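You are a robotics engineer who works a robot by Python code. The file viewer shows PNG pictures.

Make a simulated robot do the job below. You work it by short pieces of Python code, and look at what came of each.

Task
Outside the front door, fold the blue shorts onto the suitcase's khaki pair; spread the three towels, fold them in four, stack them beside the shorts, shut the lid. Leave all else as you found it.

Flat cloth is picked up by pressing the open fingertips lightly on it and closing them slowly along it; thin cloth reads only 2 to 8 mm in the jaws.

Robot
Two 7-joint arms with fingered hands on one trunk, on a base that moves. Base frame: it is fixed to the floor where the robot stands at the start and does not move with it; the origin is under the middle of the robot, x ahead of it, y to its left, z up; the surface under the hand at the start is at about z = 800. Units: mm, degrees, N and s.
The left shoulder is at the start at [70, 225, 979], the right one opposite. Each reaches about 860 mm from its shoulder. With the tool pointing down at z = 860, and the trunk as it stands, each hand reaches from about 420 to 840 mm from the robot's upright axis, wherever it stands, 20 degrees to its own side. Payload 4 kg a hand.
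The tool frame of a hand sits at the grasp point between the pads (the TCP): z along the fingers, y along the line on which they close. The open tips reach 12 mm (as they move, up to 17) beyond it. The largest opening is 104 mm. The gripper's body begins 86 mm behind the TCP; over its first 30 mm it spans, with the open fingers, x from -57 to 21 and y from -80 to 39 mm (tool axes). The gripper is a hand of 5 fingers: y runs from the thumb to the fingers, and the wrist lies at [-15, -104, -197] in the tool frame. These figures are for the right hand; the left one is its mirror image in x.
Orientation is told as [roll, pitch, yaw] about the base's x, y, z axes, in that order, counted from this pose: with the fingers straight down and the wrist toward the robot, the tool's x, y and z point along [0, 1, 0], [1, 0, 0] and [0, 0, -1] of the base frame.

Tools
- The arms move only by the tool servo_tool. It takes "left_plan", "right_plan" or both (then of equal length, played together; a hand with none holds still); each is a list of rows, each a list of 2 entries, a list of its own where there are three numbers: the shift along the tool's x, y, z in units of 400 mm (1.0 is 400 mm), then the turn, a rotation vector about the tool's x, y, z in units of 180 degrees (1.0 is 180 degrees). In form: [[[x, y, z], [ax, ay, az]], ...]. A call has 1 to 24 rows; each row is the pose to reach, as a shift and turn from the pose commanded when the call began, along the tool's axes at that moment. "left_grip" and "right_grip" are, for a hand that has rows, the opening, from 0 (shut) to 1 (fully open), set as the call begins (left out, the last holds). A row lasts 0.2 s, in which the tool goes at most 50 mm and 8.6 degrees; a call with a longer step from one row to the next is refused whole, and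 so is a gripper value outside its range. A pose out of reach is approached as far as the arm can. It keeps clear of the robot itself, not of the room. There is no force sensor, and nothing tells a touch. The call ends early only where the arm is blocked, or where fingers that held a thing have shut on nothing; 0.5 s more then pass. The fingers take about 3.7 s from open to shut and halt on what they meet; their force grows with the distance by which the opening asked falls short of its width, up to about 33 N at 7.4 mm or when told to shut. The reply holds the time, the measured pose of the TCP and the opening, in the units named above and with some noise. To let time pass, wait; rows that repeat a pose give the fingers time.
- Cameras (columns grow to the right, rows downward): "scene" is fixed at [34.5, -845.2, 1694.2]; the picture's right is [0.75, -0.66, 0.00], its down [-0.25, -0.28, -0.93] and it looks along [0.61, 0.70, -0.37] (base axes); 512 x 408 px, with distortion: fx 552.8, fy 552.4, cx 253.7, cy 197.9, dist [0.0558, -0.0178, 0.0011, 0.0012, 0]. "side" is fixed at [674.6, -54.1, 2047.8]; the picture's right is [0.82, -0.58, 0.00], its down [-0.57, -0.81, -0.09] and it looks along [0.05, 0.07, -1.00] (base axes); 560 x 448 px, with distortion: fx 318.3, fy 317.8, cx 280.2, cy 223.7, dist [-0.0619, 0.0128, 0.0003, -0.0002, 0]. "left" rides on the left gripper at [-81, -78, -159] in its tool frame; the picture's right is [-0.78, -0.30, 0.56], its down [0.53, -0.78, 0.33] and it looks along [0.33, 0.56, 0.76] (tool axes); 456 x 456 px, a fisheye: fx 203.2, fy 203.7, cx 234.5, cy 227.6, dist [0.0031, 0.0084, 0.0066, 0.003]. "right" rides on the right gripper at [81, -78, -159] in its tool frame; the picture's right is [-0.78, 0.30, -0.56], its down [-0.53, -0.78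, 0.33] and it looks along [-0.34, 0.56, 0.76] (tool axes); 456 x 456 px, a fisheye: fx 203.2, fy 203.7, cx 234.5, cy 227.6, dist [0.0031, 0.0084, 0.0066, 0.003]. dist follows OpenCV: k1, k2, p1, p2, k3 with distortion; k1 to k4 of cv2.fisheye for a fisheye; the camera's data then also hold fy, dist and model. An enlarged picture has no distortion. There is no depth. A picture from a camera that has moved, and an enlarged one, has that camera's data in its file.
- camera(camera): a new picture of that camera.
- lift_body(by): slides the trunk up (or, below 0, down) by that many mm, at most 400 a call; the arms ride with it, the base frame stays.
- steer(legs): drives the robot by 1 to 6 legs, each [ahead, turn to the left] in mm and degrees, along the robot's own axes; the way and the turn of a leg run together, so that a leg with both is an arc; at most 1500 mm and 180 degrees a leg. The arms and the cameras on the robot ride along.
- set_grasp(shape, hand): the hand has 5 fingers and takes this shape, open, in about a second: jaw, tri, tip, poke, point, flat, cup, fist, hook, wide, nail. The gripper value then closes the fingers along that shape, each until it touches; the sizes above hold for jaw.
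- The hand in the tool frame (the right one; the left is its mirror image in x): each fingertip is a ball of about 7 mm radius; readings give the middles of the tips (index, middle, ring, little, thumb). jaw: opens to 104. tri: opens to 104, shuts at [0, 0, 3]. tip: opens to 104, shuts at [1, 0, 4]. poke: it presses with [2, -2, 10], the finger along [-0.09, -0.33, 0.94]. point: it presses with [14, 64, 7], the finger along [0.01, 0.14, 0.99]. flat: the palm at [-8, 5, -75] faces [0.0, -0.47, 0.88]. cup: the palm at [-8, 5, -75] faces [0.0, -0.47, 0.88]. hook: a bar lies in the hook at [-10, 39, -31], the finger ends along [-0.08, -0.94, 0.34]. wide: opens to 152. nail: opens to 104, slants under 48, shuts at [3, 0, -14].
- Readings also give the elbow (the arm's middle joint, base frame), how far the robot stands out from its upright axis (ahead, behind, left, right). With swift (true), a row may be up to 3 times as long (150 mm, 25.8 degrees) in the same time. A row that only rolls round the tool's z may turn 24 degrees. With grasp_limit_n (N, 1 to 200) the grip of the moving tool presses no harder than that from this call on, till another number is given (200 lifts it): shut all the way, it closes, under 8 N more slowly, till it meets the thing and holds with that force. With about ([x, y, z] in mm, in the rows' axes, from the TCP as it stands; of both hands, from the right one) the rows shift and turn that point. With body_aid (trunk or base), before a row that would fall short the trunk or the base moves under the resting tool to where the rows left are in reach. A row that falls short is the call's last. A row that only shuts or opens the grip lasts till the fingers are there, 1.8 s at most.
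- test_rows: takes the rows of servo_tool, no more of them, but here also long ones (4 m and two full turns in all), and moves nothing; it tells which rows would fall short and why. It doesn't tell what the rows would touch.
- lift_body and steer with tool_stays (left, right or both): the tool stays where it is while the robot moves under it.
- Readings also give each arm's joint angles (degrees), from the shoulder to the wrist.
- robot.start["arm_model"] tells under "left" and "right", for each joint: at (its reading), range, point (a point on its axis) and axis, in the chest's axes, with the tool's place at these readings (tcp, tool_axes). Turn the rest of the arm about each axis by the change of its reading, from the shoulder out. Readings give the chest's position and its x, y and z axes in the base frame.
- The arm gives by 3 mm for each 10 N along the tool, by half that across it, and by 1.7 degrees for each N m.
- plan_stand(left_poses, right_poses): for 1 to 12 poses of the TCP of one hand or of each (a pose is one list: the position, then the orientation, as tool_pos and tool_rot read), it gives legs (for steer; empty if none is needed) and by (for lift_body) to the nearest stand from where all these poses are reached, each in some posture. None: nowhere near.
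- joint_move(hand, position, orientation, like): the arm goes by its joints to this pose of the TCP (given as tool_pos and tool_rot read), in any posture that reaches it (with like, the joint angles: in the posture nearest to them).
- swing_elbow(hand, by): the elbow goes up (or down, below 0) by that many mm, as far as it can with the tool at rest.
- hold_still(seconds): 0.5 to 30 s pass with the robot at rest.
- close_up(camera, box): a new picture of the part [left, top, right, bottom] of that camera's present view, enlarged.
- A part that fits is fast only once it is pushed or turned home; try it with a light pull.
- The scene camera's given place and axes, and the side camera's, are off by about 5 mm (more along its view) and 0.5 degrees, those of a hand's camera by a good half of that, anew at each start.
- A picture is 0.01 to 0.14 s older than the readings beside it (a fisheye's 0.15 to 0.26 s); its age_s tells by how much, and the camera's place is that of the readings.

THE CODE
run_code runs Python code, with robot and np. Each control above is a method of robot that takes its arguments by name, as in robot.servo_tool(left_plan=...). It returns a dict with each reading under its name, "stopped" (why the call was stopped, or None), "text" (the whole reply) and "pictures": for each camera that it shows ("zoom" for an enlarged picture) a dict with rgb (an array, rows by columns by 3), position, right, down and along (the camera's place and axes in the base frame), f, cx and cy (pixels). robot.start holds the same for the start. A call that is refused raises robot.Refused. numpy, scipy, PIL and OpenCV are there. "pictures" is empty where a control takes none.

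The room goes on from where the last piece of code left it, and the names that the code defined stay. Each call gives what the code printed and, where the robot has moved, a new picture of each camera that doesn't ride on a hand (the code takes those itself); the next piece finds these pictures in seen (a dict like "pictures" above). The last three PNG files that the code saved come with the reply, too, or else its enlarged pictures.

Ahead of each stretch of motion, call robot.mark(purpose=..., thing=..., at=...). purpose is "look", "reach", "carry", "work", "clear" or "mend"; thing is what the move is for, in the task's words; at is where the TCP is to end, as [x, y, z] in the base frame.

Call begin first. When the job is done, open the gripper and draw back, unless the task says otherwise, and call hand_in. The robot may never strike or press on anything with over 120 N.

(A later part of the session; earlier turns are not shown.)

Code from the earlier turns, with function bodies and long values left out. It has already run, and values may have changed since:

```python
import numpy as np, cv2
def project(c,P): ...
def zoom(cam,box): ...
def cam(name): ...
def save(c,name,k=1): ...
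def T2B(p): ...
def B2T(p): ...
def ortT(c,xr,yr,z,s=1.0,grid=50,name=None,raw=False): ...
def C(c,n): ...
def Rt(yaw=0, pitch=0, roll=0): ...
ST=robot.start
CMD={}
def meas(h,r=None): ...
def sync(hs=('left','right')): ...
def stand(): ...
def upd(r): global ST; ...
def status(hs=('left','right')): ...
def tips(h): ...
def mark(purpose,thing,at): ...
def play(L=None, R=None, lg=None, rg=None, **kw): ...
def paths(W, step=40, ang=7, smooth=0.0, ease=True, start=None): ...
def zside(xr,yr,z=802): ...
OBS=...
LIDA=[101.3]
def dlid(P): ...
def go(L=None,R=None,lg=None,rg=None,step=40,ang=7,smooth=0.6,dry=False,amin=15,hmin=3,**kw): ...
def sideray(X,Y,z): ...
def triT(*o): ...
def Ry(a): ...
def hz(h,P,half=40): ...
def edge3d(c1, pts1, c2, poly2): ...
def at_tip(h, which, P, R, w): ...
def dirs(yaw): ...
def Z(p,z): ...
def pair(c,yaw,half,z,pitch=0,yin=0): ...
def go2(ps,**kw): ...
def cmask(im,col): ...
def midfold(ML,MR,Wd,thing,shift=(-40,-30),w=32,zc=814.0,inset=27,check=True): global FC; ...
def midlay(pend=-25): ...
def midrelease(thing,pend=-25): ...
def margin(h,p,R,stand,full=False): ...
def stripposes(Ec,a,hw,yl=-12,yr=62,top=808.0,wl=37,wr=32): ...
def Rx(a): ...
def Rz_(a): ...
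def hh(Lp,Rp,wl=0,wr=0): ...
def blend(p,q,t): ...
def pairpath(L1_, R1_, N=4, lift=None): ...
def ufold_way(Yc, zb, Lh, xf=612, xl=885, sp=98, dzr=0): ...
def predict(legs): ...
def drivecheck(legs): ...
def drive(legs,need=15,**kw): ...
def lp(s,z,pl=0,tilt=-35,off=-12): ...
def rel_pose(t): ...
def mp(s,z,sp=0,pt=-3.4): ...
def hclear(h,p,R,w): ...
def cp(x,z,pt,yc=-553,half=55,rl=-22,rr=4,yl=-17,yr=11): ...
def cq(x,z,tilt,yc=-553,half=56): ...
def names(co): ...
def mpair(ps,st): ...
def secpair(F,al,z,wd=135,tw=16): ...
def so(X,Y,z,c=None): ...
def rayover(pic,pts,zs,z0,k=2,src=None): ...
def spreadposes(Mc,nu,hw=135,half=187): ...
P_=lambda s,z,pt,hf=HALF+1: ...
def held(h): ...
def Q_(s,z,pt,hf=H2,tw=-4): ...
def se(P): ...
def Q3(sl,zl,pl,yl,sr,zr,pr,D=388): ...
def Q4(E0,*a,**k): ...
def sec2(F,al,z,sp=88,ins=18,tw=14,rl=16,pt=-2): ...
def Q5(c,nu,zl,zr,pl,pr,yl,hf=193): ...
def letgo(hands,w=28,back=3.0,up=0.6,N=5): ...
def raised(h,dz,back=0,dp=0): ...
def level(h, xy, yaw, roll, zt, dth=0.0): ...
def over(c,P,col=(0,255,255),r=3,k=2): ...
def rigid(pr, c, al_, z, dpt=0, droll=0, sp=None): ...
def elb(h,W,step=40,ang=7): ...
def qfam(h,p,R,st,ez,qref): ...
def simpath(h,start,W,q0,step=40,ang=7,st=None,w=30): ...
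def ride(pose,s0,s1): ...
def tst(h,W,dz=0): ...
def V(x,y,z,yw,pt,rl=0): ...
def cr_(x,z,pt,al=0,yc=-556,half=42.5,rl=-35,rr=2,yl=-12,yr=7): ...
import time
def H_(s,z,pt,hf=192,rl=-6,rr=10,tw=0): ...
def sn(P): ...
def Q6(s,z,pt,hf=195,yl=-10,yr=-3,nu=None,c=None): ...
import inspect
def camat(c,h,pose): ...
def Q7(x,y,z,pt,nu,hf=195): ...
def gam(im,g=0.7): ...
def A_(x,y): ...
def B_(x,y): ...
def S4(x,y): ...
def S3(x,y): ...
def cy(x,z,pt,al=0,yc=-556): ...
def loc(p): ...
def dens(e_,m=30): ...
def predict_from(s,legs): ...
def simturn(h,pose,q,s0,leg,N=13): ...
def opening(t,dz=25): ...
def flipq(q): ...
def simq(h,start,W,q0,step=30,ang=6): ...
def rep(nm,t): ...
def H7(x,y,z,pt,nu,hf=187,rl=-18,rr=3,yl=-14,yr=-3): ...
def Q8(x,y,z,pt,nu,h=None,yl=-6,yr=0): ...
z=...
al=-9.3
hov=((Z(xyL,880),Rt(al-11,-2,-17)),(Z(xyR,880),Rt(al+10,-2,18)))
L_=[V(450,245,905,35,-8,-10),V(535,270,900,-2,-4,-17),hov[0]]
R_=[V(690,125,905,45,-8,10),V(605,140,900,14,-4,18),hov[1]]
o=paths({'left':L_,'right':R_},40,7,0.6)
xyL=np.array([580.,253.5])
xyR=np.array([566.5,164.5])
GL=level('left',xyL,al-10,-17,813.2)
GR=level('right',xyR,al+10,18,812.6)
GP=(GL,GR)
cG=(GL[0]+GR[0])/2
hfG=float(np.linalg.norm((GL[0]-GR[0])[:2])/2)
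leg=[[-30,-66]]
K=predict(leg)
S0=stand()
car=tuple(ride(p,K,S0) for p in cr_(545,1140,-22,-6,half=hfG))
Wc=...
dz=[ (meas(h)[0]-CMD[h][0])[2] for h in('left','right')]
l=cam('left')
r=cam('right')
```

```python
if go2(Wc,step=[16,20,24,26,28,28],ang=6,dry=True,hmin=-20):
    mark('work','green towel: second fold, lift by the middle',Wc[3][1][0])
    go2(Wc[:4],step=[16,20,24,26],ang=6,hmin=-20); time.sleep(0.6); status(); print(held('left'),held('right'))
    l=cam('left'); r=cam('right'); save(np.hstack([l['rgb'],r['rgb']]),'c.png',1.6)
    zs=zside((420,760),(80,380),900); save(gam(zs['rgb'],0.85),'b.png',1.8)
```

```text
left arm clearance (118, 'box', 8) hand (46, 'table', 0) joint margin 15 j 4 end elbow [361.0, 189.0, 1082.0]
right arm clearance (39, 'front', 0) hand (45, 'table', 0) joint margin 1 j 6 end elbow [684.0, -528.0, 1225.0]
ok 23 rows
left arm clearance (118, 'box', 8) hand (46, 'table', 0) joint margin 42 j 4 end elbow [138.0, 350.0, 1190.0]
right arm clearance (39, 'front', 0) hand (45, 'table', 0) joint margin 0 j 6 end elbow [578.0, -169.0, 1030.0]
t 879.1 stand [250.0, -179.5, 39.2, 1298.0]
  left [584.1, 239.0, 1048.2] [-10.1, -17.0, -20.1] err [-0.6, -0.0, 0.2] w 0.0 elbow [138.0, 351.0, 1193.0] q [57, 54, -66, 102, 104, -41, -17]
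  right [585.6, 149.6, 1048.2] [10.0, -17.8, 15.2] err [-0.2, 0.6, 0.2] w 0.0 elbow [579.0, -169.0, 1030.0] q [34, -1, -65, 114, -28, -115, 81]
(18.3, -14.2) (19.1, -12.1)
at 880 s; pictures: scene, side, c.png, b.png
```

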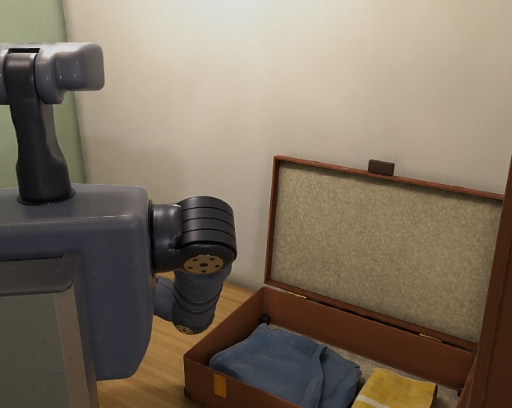

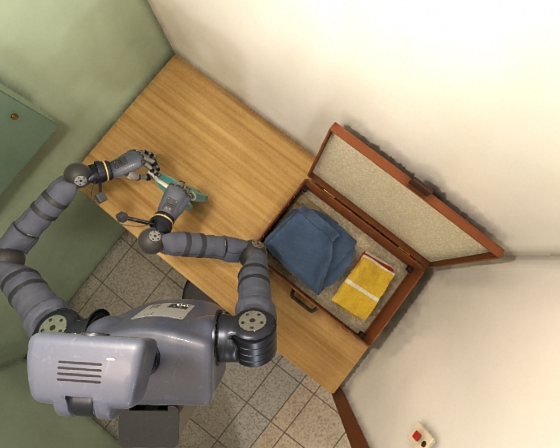

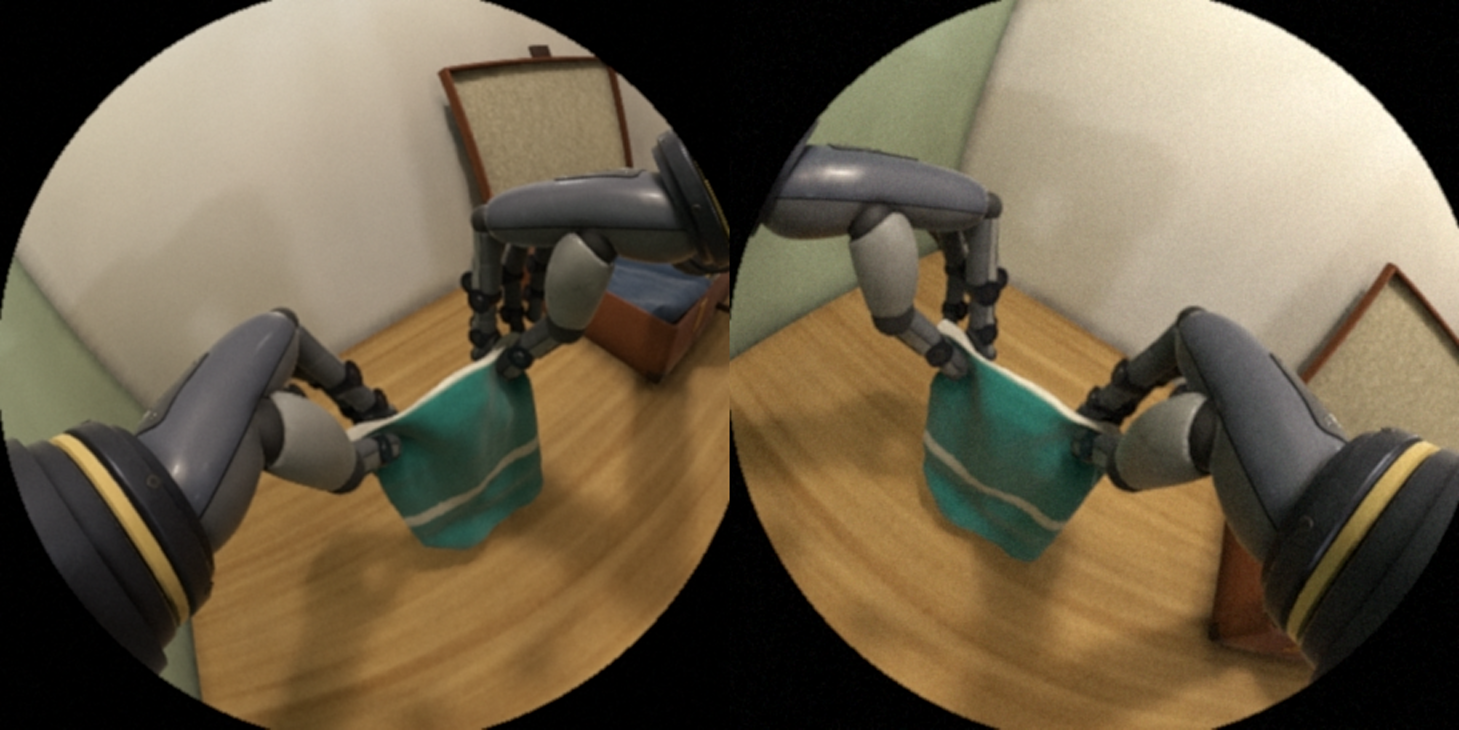

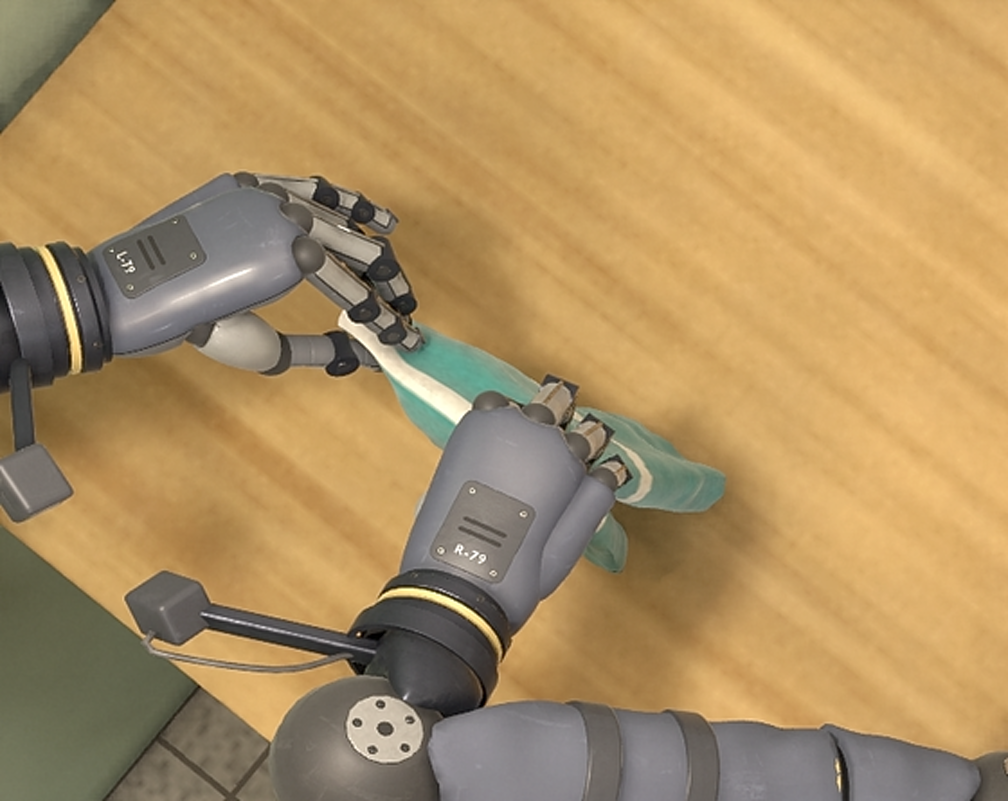

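```python
if go2(Wc[4:],step=28,ang=6,dry=True):
    mark('carry','green towel: to the suitcase',car[1][0])
    go2(Wc[4:],step=28,ang=6); status()
    zz=C(zoom('scene',[150,250,250,340]),'scene'); save(gam(zz['rgb']),'a.png',1.6)
    ez=B2T(ST['right_elbow'])[2]
    upd(robot.swing_elbow(hand='right',by=int(1040-ez))); sync(); status(); print(held('left'),held('right'))
    drivecheck(leg)
    l=cam('left'); r=cam('right'); save(np.hstack([l['rgb'],r['rgb']]),'c.png',1.6)
```

```text
left arm clearance (124, 'box', 1) hand (187, 'box', 0) joint margin 14 j 4 end elbow [362.0, 191.0, 1083.0]
right arm clearance (68, 'front', 0) hand (164, 'lid', 11) joint margin 1 j 6 end elbow [684.0, -529.0, 1229.0]
ok 12 rows
left arm clearance (124, 'box', 1) hand (187, 'box', 0) joint margin 14 j 4 end elbow [362.0, 191.0, 1083.0]
right arm clearance (68, 'front', 0) hand (164, 'lid', 11) joint margin 1 j 6 end elbow [684.0, -529.0, 1229.0]
t 886.4 stand [250.3, -180.0, 39.2, 1297.8]
  left [683.2, -15.0, 1140.6] [48.0, -21.7, -35.1] err [-0.1, -1.2, 0.6] w 0.0 elbow [363.0, 190.0, 1083.0] q [48, 2, -72, 123, -9, -98, 92]
  right [760.4, -58.3, 1141.1] [67.2, -22.2, 2.0] err [-0.9, 0.6, 1.1] w 0.0 elbow [685.0, -528.0, 1228.0] q [20, 77, -18, 135, 60, -46, 29]
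t 888.4 stand [250.4, -180.2, 39.2, 1298.1]
  left [683.9, -14.9, 1140.4] [48.0, -21.8, -35.1] err [0.0, 0.0, 0.0] w 0.0 elbow [363.0, 190.0, 1084.0] q [48, 2, -72, 123, -9, -97, 92]
  right [761.0, -59.0, 1139.7] [67.1, -22.2, 2.0] err [0.0, 0.0, 0.0] w 0.0 elbow [633.0, -403.0, 1042.0] q [14, 35, 9, 135, 56, -84, 3]
(18.0, -11.8) (17.1, -11.0)
drive ends [222.0, -183.0, -27.0, 1298.0] clearance {'left': (119, 0, np.float64(1.0)), 'right': (51, 0, np.float64(1.0))}
at 888 s; pictures: scene, side, a.png, c.png
```

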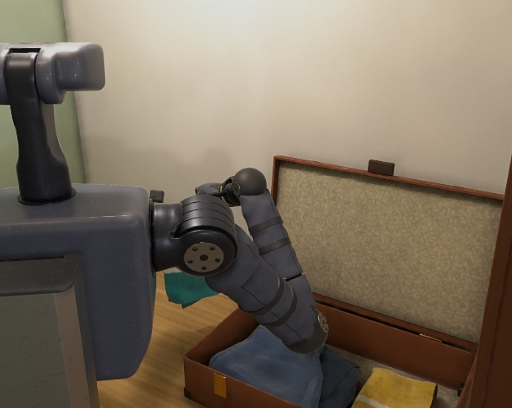

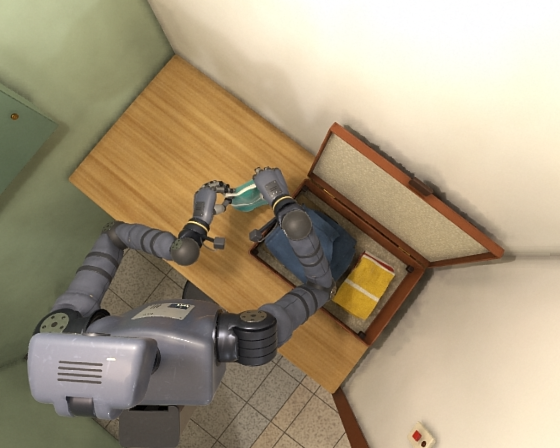

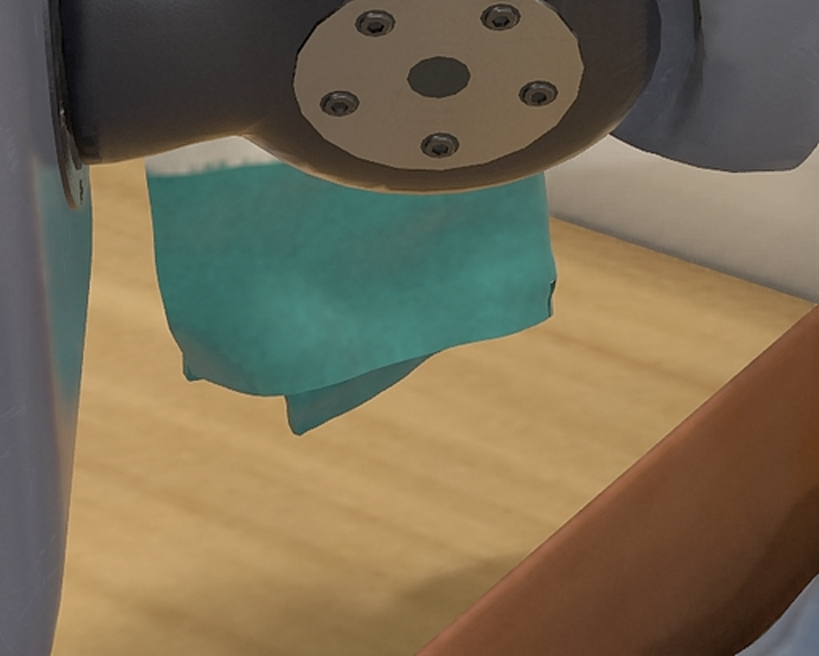

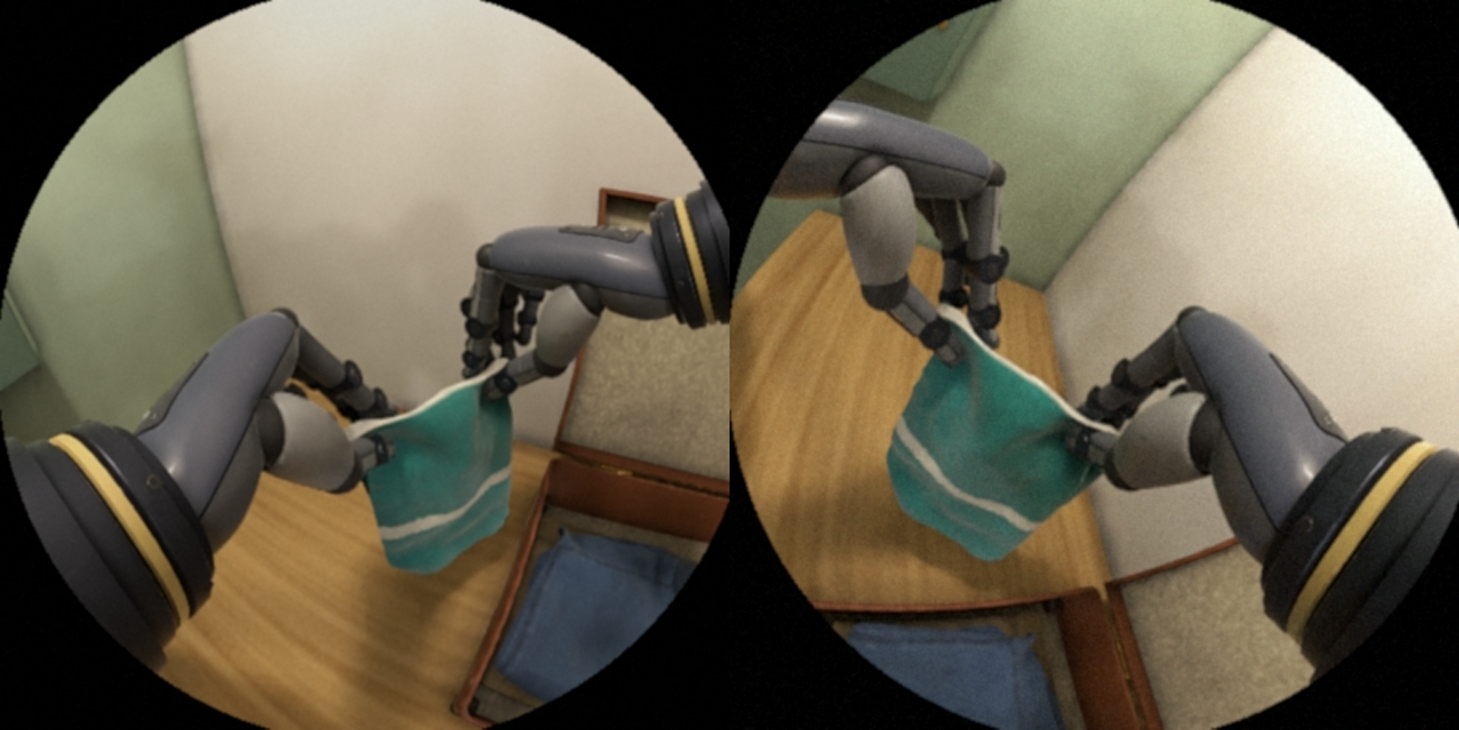

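```python
mark('carry','green towel: to the suitcase',np.array([545,-556,1140.]))
drive(leg); time.sleep(1.2); status(); print(held('left'),held('right'))
l=cam('left'); r=cam('right'); save(np.hstack([l['rgb'],r['rgb']]),'c.png',1.6)
zs=zside((450,950),(-720,-400),840); ortT(zs,(450,950),(-720,-400),848,s=2,name='b.png')
zz=C(zoom('scene',[300,290,450,408]),'scene'); save(gam(zz['rgb']),'a.png',1.8)
```

```text
drive ends [222.0, -183.0, -27.0, 1298.0] clearance {'left': (119, 0, np.float64(1.0)), 'right': (51, 0, np.float64(1.0))}
t 891.9 stand [223.2, -183.0, -25.8, 1298.1]
  left [556.5, -505.4, 1139.7] [-17.2, -21.8, -35.0] err [0.0, 0.0, 0.0] w 0.0 elbow [606.0, -127.0, 1083.0] q [48, 2, -72, 123, -9, -97, 92]
  right [549.3, -594.8, 1139.8] [2.2, -22.1, 1.9] err [0.0, 0.0, 0.0] w 0.0 elbow [183.0, -626.0, 1042.0] q [14, 35, 9, 135, 56, -84, 3]
(18.0, -13.2) (17.4, -10.0)
at 894 s; pictures: scene, side, c.png, b.png, a.png
```

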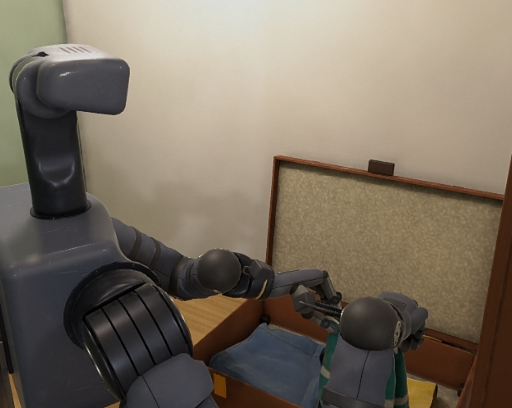

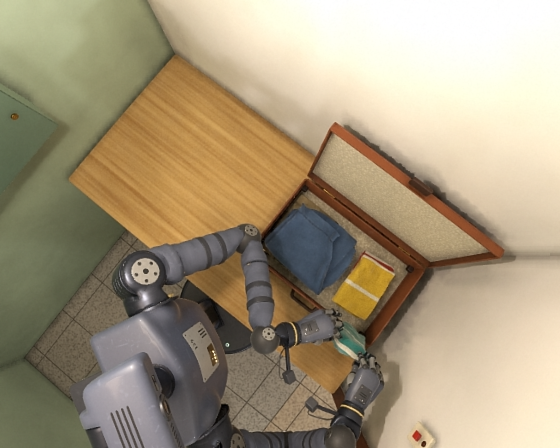

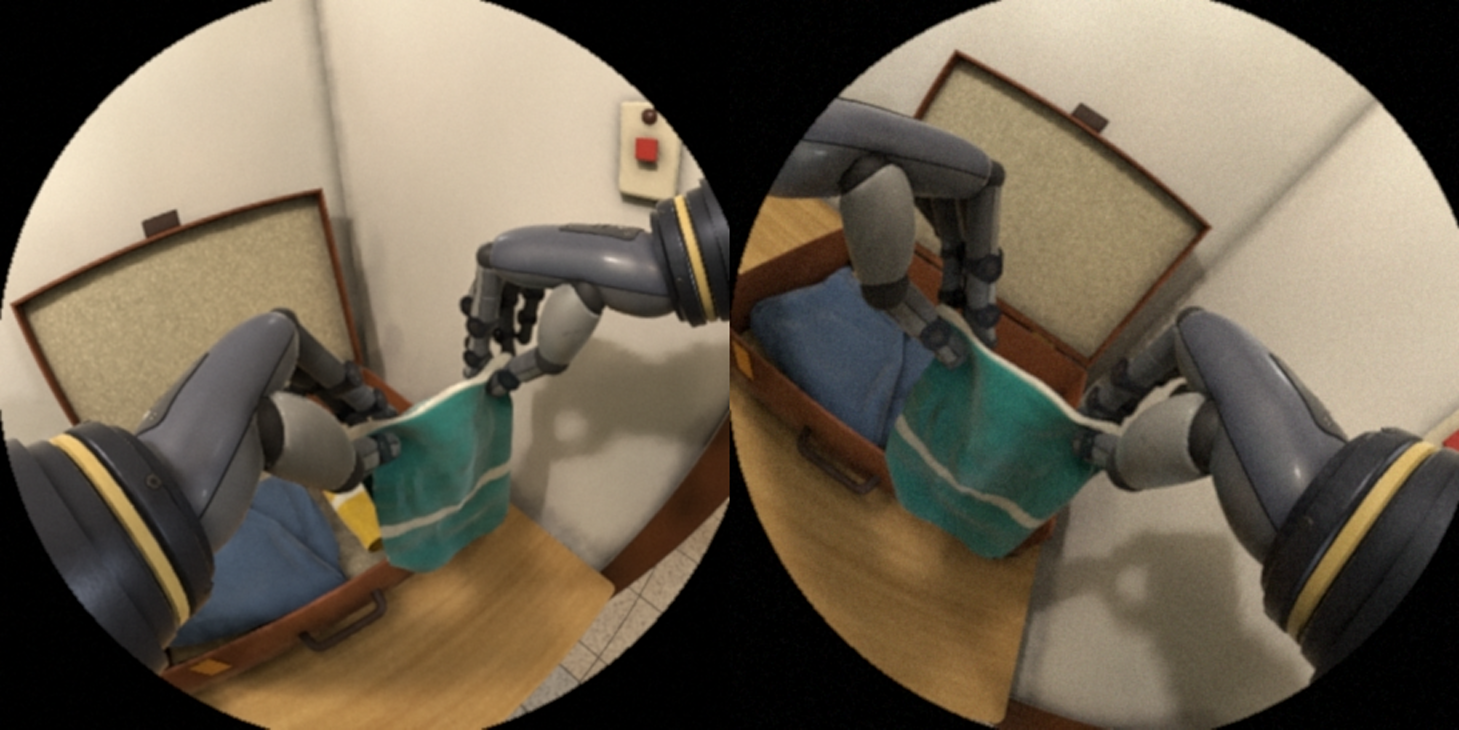

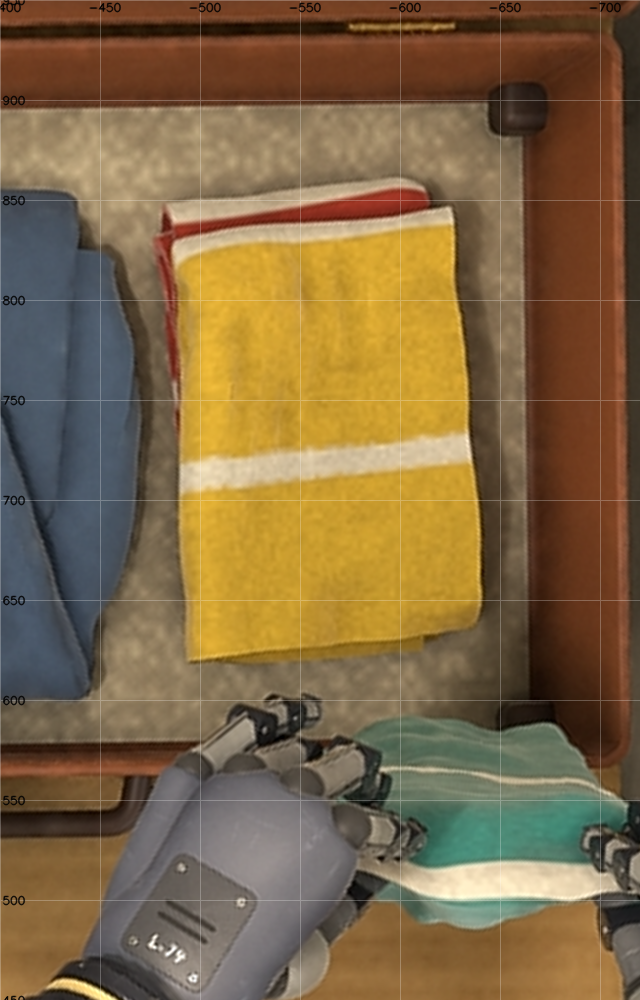

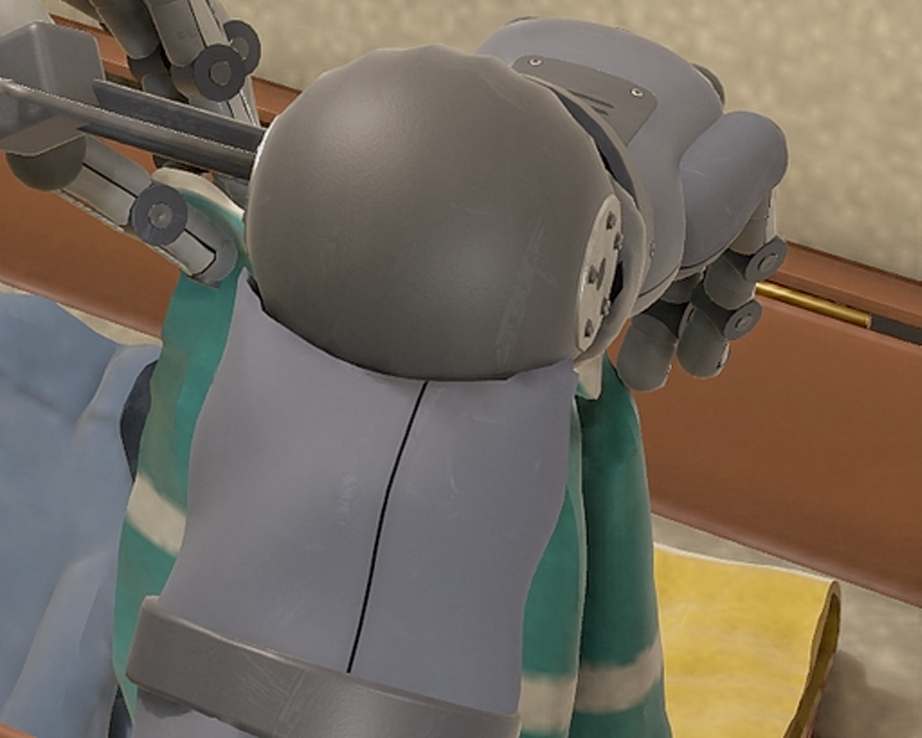

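```python
uv=project(zs,T2B(np.array([846,-626,848.])))
print(triT((zz,(836/1.8,580/1.8)),(zs,uv)))
uv=project(zs,T2B(np.array([621,-494,848.])));print(triT((l,(368/1.6,548/1.6)),(zs,uv)))
```

```text
(array([ 845.5, -624.8,  852.5]), array([0.3, 0.3]))
(array([ 620.9, -492.1,  860.7]), array([0.8, 0.7]))
at 894 s; pictures: none, as the robot has not moved
```

```python
hf=hfG
comb1=[cy(498,1122,0,-13,-560),cy(490,1060,4,-13,-560),cy(577,1056,-4,-5,-561),cy(640,1046,-6,0,-561),cy(697,1026,-5,1,-561),cy(738,1000,-3,2,-560)]
if go2(comb1,step=20,ang=6,dry=True):
    mark('carry','green towel: onto the stack in the suitcase',comb1[-1][1][0])
    r_=go2(comb1,step=20,ang=6); time.sleep(0.4); status(); print(held('left'),held('right'))
    l=cam('left'); r=cam('right'); save(np.hstack([l['rgb'],r['rgb']]),'c.png',1.6)
    zs=zside((520,900),(-700,-430),880); save(gam(zs['rgb'],0.85),'b.png',1.8)
```

```text
left arm clearance (85, 'cleft', 7) hand (126, 'front', 11) joint margin 16 j 6 end elbow [613.0, -74.0, 1068.0]
right arm clearance (21, 'bell', 15) hand (54, 'bell', 0) joint margin 8 j 4 end elbow [343.0, -607.0, 1077.0]
ok 22 rows
left arm clearance (85, 'cleft', 7) hand (126, 'front', 11) joint margin 16 j 6 end elbow [613.0, -74.0, 1068.0]
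right arm clearance (21, 'bell', 15) hand (54, 'bell', 0) joint margin 8 j 4 end elbow [343.0, -607.0, 1077.0]
t 898.5 stand [222.7, -183.2, -25.7, 1297.9]
  left [737.1, -515.3, 999.7] [-10.0, -3.2, -34.9] err [0.7, -0.3, -0.3] w 0.0 elbow [632.0, -68.0, 1088.0] q [48, 13, -63, 92, 12, -66, 95]
  right [739.6, -604.7, 1000.4] [8.9, -3.0, 1.8] err [0.0, 0.3, 0.4] w 0.0 elbow [338.0, -622.0, 1087.0] q [44, 23, -28, 82, 47, -73, -10]
(19.0, -13.2) (16.9, -11.0)
at 899 s; pictures: scene, side, c.png, b.png
```

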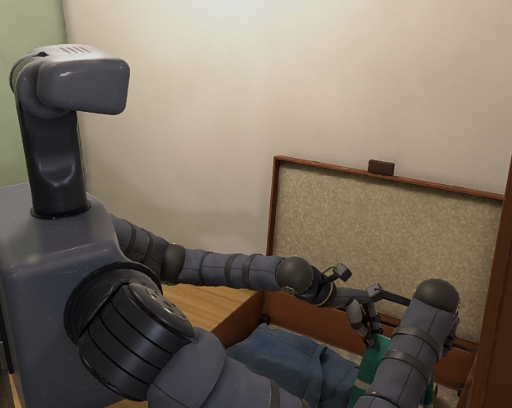

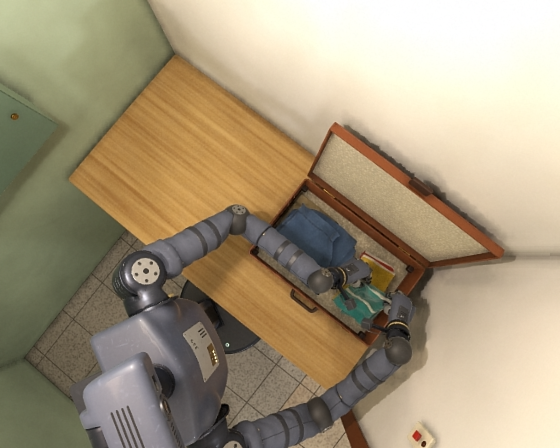

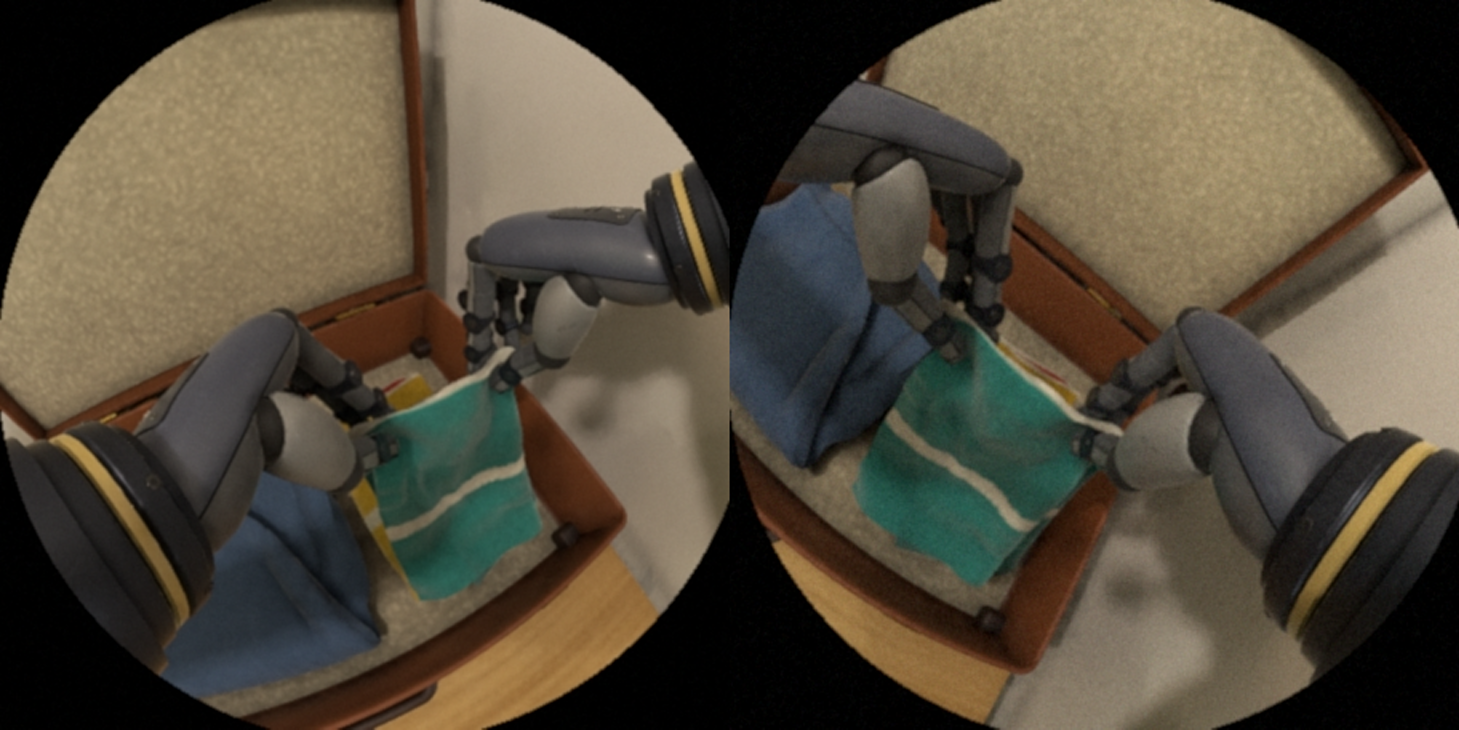

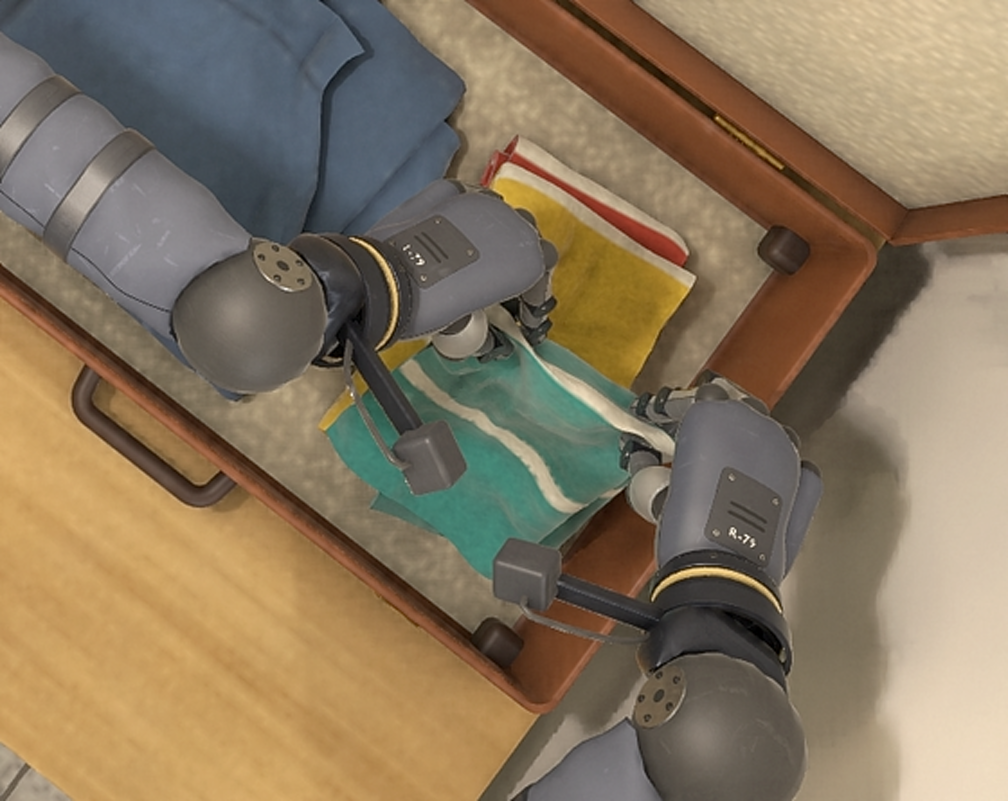

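```python
z1=zside((580,700),(-670,-480),865); save(gam(z1['rgb'],0.75),'a.png',1.8)
ortT(z1,(570,720),(-690,-470),865,s=4,grid=20,name='b.png')
a=zoom('right',[60,250,220,390]); save(gam(a['rgb'],0.6),'c.png',1.8)
```

```text
at 899 s; pictures: a.png, b.png, c.png
```

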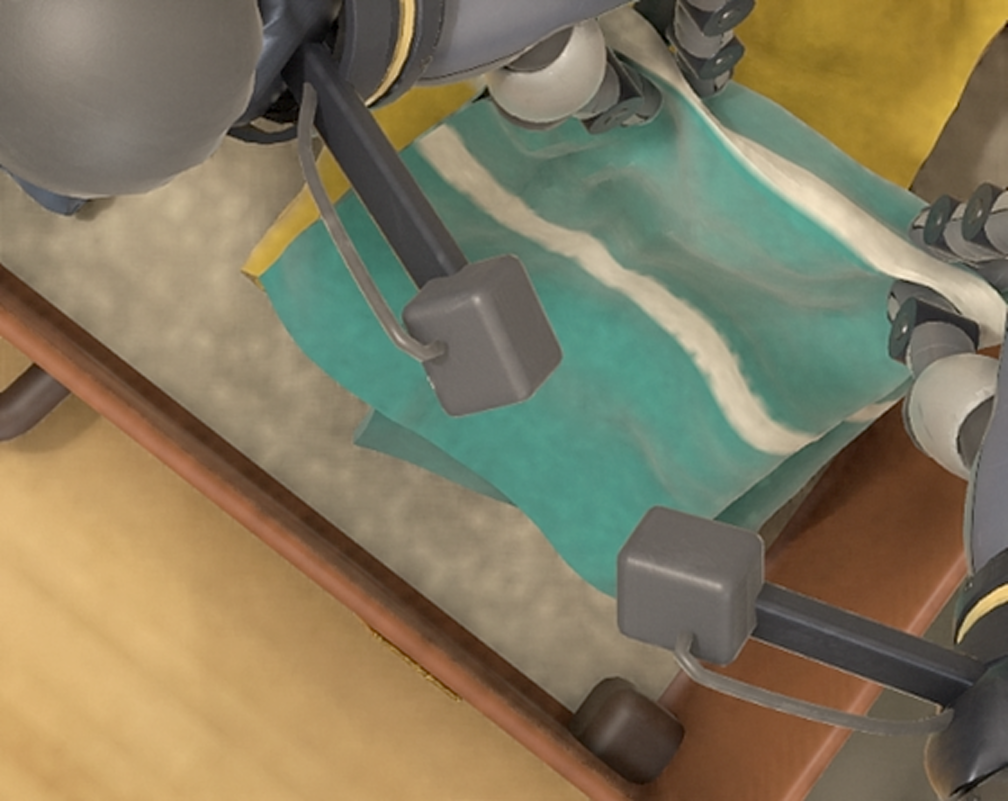

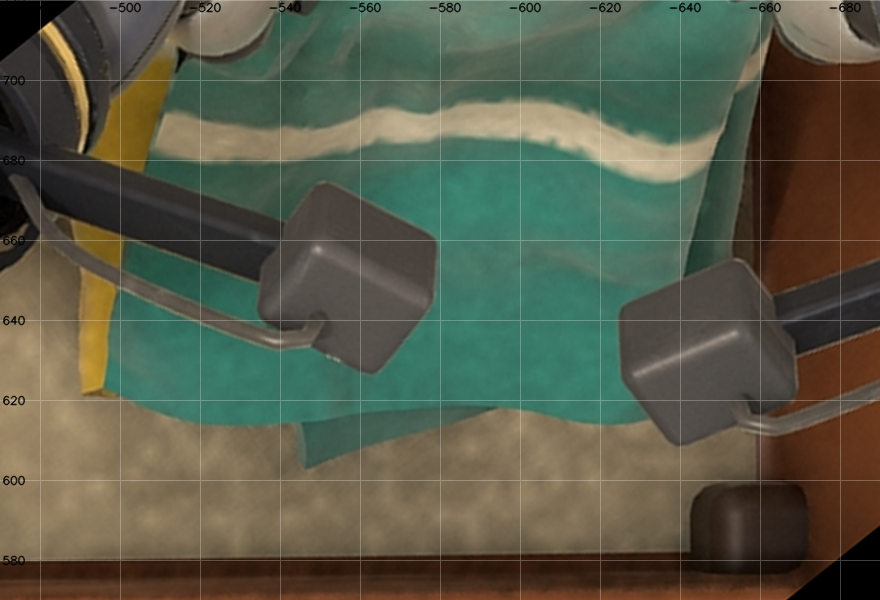

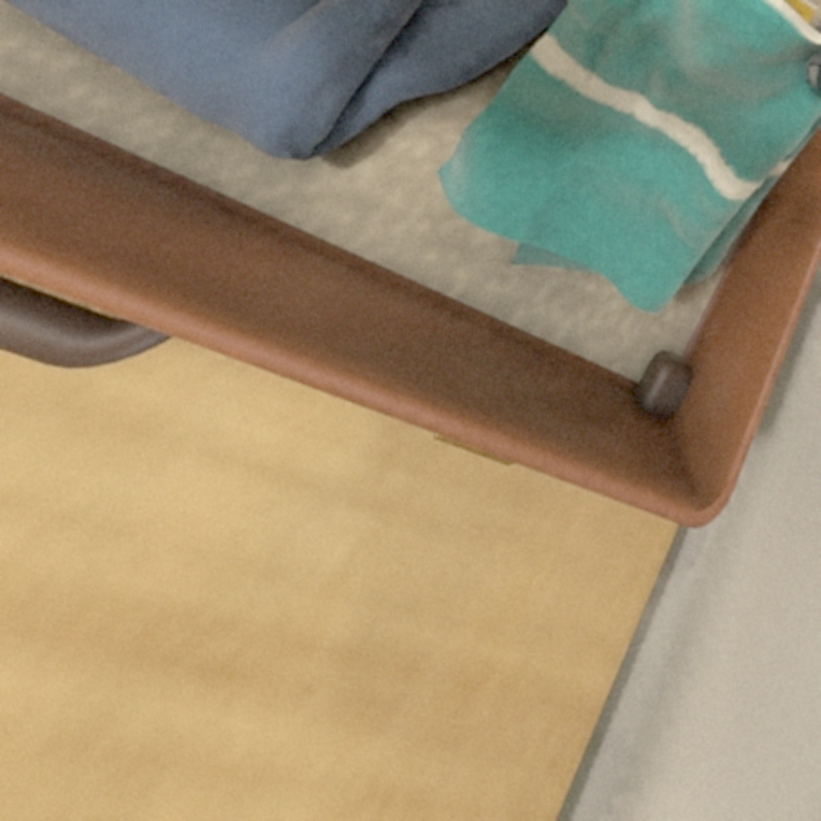

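```python
status()
```

```text
t 898.5 stand [222.7, -183.2, -25.7, 1297.9]
  left [737.1, -515.3, 999.7] [-10.0, -3.2, -34.9] err [0.7, -0.3, -0.3] w 0.0 elbow [632.0, -68.0, 1088.0] q [48, 13, -63, 92, 12, -66, 95]
  right [739.6, -604.7, 1000.4] [8.9, -3.0, 1.8] err [0.0, 0.3, 0.4] w 0.0 elbow [338.0, -622.0, 1087.0] q [44, 23, -28, 82, 47, -73, -10]
at 899 s; pictures: none, as the robot has not moved
```

```python
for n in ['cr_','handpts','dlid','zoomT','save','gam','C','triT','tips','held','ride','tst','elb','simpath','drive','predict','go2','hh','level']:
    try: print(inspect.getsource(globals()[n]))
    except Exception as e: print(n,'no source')
print(OBS, LIDA)
c=zside((540,930),(-720,-400),860)
ortT(c,(540,930),(-720,-400),860,s=2.2,grid=50,name='a.png')
sc=cam('scene'); uv=project(sc,T2B(np.array([700,-560,920.])))
z=zoom('scene',[uv[0]-80,uv[1]-80,uv[0]+80,uv[1]+80]); save(z['rgb'],'b.png',1)
l=cam('left'); r=cam('right')
save(np.hstack([gam(l['rgb'],0.7),gam(r['rgb'],0.7)]),'c.png',1.6)
```

```text
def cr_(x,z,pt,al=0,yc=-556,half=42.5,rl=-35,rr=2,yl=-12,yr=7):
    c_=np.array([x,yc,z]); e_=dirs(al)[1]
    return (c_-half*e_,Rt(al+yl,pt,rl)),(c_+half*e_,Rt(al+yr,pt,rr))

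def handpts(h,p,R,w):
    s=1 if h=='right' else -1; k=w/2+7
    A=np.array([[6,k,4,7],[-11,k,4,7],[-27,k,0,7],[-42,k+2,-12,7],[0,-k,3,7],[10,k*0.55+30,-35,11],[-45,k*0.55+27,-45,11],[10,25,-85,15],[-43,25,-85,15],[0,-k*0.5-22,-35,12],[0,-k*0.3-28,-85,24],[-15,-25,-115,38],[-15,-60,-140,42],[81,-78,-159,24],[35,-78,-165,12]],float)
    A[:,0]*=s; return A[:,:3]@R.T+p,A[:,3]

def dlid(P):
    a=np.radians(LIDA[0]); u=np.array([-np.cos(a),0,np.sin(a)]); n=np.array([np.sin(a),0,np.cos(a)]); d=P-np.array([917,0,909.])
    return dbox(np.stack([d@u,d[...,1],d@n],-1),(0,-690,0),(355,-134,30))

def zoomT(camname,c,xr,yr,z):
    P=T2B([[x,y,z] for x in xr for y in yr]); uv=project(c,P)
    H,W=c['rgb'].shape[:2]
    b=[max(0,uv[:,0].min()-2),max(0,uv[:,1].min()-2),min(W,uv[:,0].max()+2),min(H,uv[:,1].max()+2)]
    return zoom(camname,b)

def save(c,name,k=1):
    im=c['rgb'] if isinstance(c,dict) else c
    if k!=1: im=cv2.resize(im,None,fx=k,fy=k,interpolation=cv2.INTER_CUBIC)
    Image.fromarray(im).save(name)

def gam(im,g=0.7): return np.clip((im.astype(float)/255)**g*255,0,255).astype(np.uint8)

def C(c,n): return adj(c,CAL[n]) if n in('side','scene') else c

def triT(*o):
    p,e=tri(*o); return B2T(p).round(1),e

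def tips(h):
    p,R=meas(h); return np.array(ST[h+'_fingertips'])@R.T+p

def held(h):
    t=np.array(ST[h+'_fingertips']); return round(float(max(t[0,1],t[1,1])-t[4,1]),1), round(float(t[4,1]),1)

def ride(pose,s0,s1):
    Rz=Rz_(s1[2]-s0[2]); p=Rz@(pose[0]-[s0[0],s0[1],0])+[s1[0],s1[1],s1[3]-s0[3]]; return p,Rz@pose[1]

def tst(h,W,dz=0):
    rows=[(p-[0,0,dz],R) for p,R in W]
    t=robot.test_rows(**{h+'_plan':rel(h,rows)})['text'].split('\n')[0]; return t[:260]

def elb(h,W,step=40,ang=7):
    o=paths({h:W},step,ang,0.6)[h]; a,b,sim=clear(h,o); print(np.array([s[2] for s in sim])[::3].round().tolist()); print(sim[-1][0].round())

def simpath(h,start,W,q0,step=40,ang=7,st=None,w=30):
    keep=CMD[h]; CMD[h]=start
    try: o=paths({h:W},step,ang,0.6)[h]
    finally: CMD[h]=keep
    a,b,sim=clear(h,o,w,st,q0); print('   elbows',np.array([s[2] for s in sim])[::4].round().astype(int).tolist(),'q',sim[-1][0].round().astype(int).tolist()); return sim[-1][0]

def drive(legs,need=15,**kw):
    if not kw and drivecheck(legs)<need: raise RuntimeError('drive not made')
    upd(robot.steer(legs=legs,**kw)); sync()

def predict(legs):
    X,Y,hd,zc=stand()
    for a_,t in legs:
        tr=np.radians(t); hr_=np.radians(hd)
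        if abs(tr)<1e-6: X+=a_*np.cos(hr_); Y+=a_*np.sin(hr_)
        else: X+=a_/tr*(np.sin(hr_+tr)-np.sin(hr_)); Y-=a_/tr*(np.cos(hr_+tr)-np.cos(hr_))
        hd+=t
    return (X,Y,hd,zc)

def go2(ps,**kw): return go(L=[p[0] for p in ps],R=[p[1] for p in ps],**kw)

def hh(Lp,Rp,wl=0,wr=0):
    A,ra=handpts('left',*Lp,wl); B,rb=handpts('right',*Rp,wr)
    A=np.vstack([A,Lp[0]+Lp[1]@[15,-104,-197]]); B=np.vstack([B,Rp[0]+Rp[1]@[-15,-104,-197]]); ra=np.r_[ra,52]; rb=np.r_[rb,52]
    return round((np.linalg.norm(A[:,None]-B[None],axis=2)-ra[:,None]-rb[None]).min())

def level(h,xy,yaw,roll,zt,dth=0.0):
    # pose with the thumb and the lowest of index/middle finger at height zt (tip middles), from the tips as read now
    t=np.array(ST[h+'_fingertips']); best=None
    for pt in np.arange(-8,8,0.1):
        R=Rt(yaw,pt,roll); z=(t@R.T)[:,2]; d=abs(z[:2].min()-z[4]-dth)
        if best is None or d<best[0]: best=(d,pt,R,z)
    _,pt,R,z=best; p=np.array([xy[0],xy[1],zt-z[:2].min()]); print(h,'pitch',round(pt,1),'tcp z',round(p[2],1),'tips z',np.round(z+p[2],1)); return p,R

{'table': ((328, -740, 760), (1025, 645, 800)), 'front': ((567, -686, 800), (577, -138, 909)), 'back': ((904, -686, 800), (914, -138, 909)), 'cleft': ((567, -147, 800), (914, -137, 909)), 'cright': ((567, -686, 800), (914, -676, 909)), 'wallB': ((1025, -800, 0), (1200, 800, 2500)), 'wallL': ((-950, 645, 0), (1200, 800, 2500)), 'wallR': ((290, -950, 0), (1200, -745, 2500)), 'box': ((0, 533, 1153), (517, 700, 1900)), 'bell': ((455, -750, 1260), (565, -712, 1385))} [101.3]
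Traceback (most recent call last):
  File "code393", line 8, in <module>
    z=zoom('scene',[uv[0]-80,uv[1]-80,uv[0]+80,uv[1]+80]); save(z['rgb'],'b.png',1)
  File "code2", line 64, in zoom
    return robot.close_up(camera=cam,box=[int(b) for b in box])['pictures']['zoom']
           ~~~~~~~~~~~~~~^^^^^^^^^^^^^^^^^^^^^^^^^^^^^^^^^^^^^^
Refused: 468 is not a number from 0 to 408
at 899 s; pictures: a.png
```

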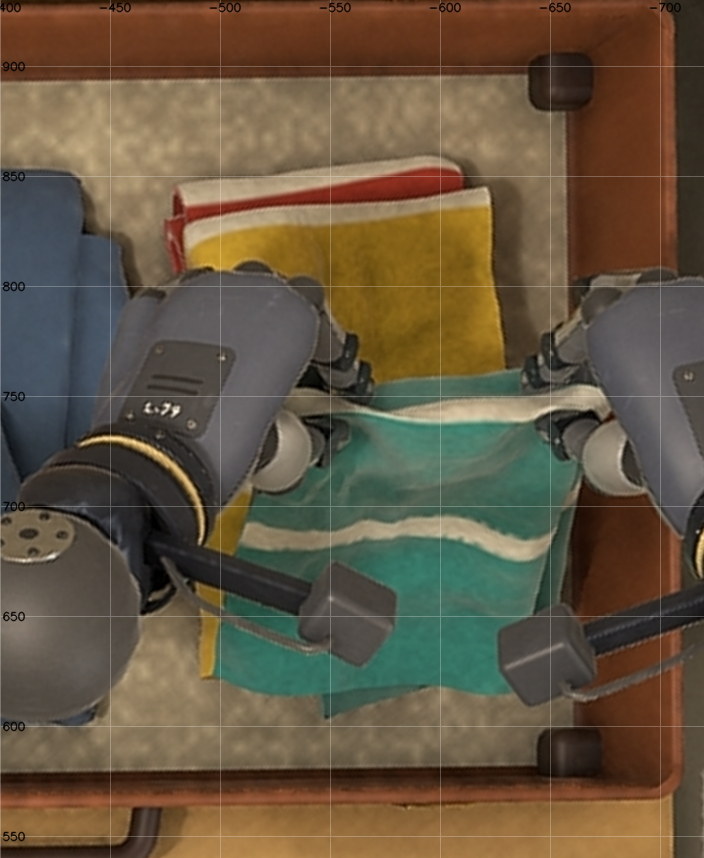

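```python
l=cam('left'); r=cam('right')
save(np.hstack([gam(l['rgb'],0.7),gam(r['rgb'],0.7)]),'c.png',1.6)
zl=hz('left',np.array([660,-550,880.]),75); zr=hz('right',np.array([660,-570,880.]),75)
print(zl['rgb'].shape)
save(np.hstack([gam(zl['rgb'],0.7),gam(zr['rgb'],0.7)]),'b.png',1.3)
sc=cam('scene'); save(sc,'a.png',2)
```

```text
(456, 456, 3)
at 899 s; pictures: c.png, b.png, a.png
```

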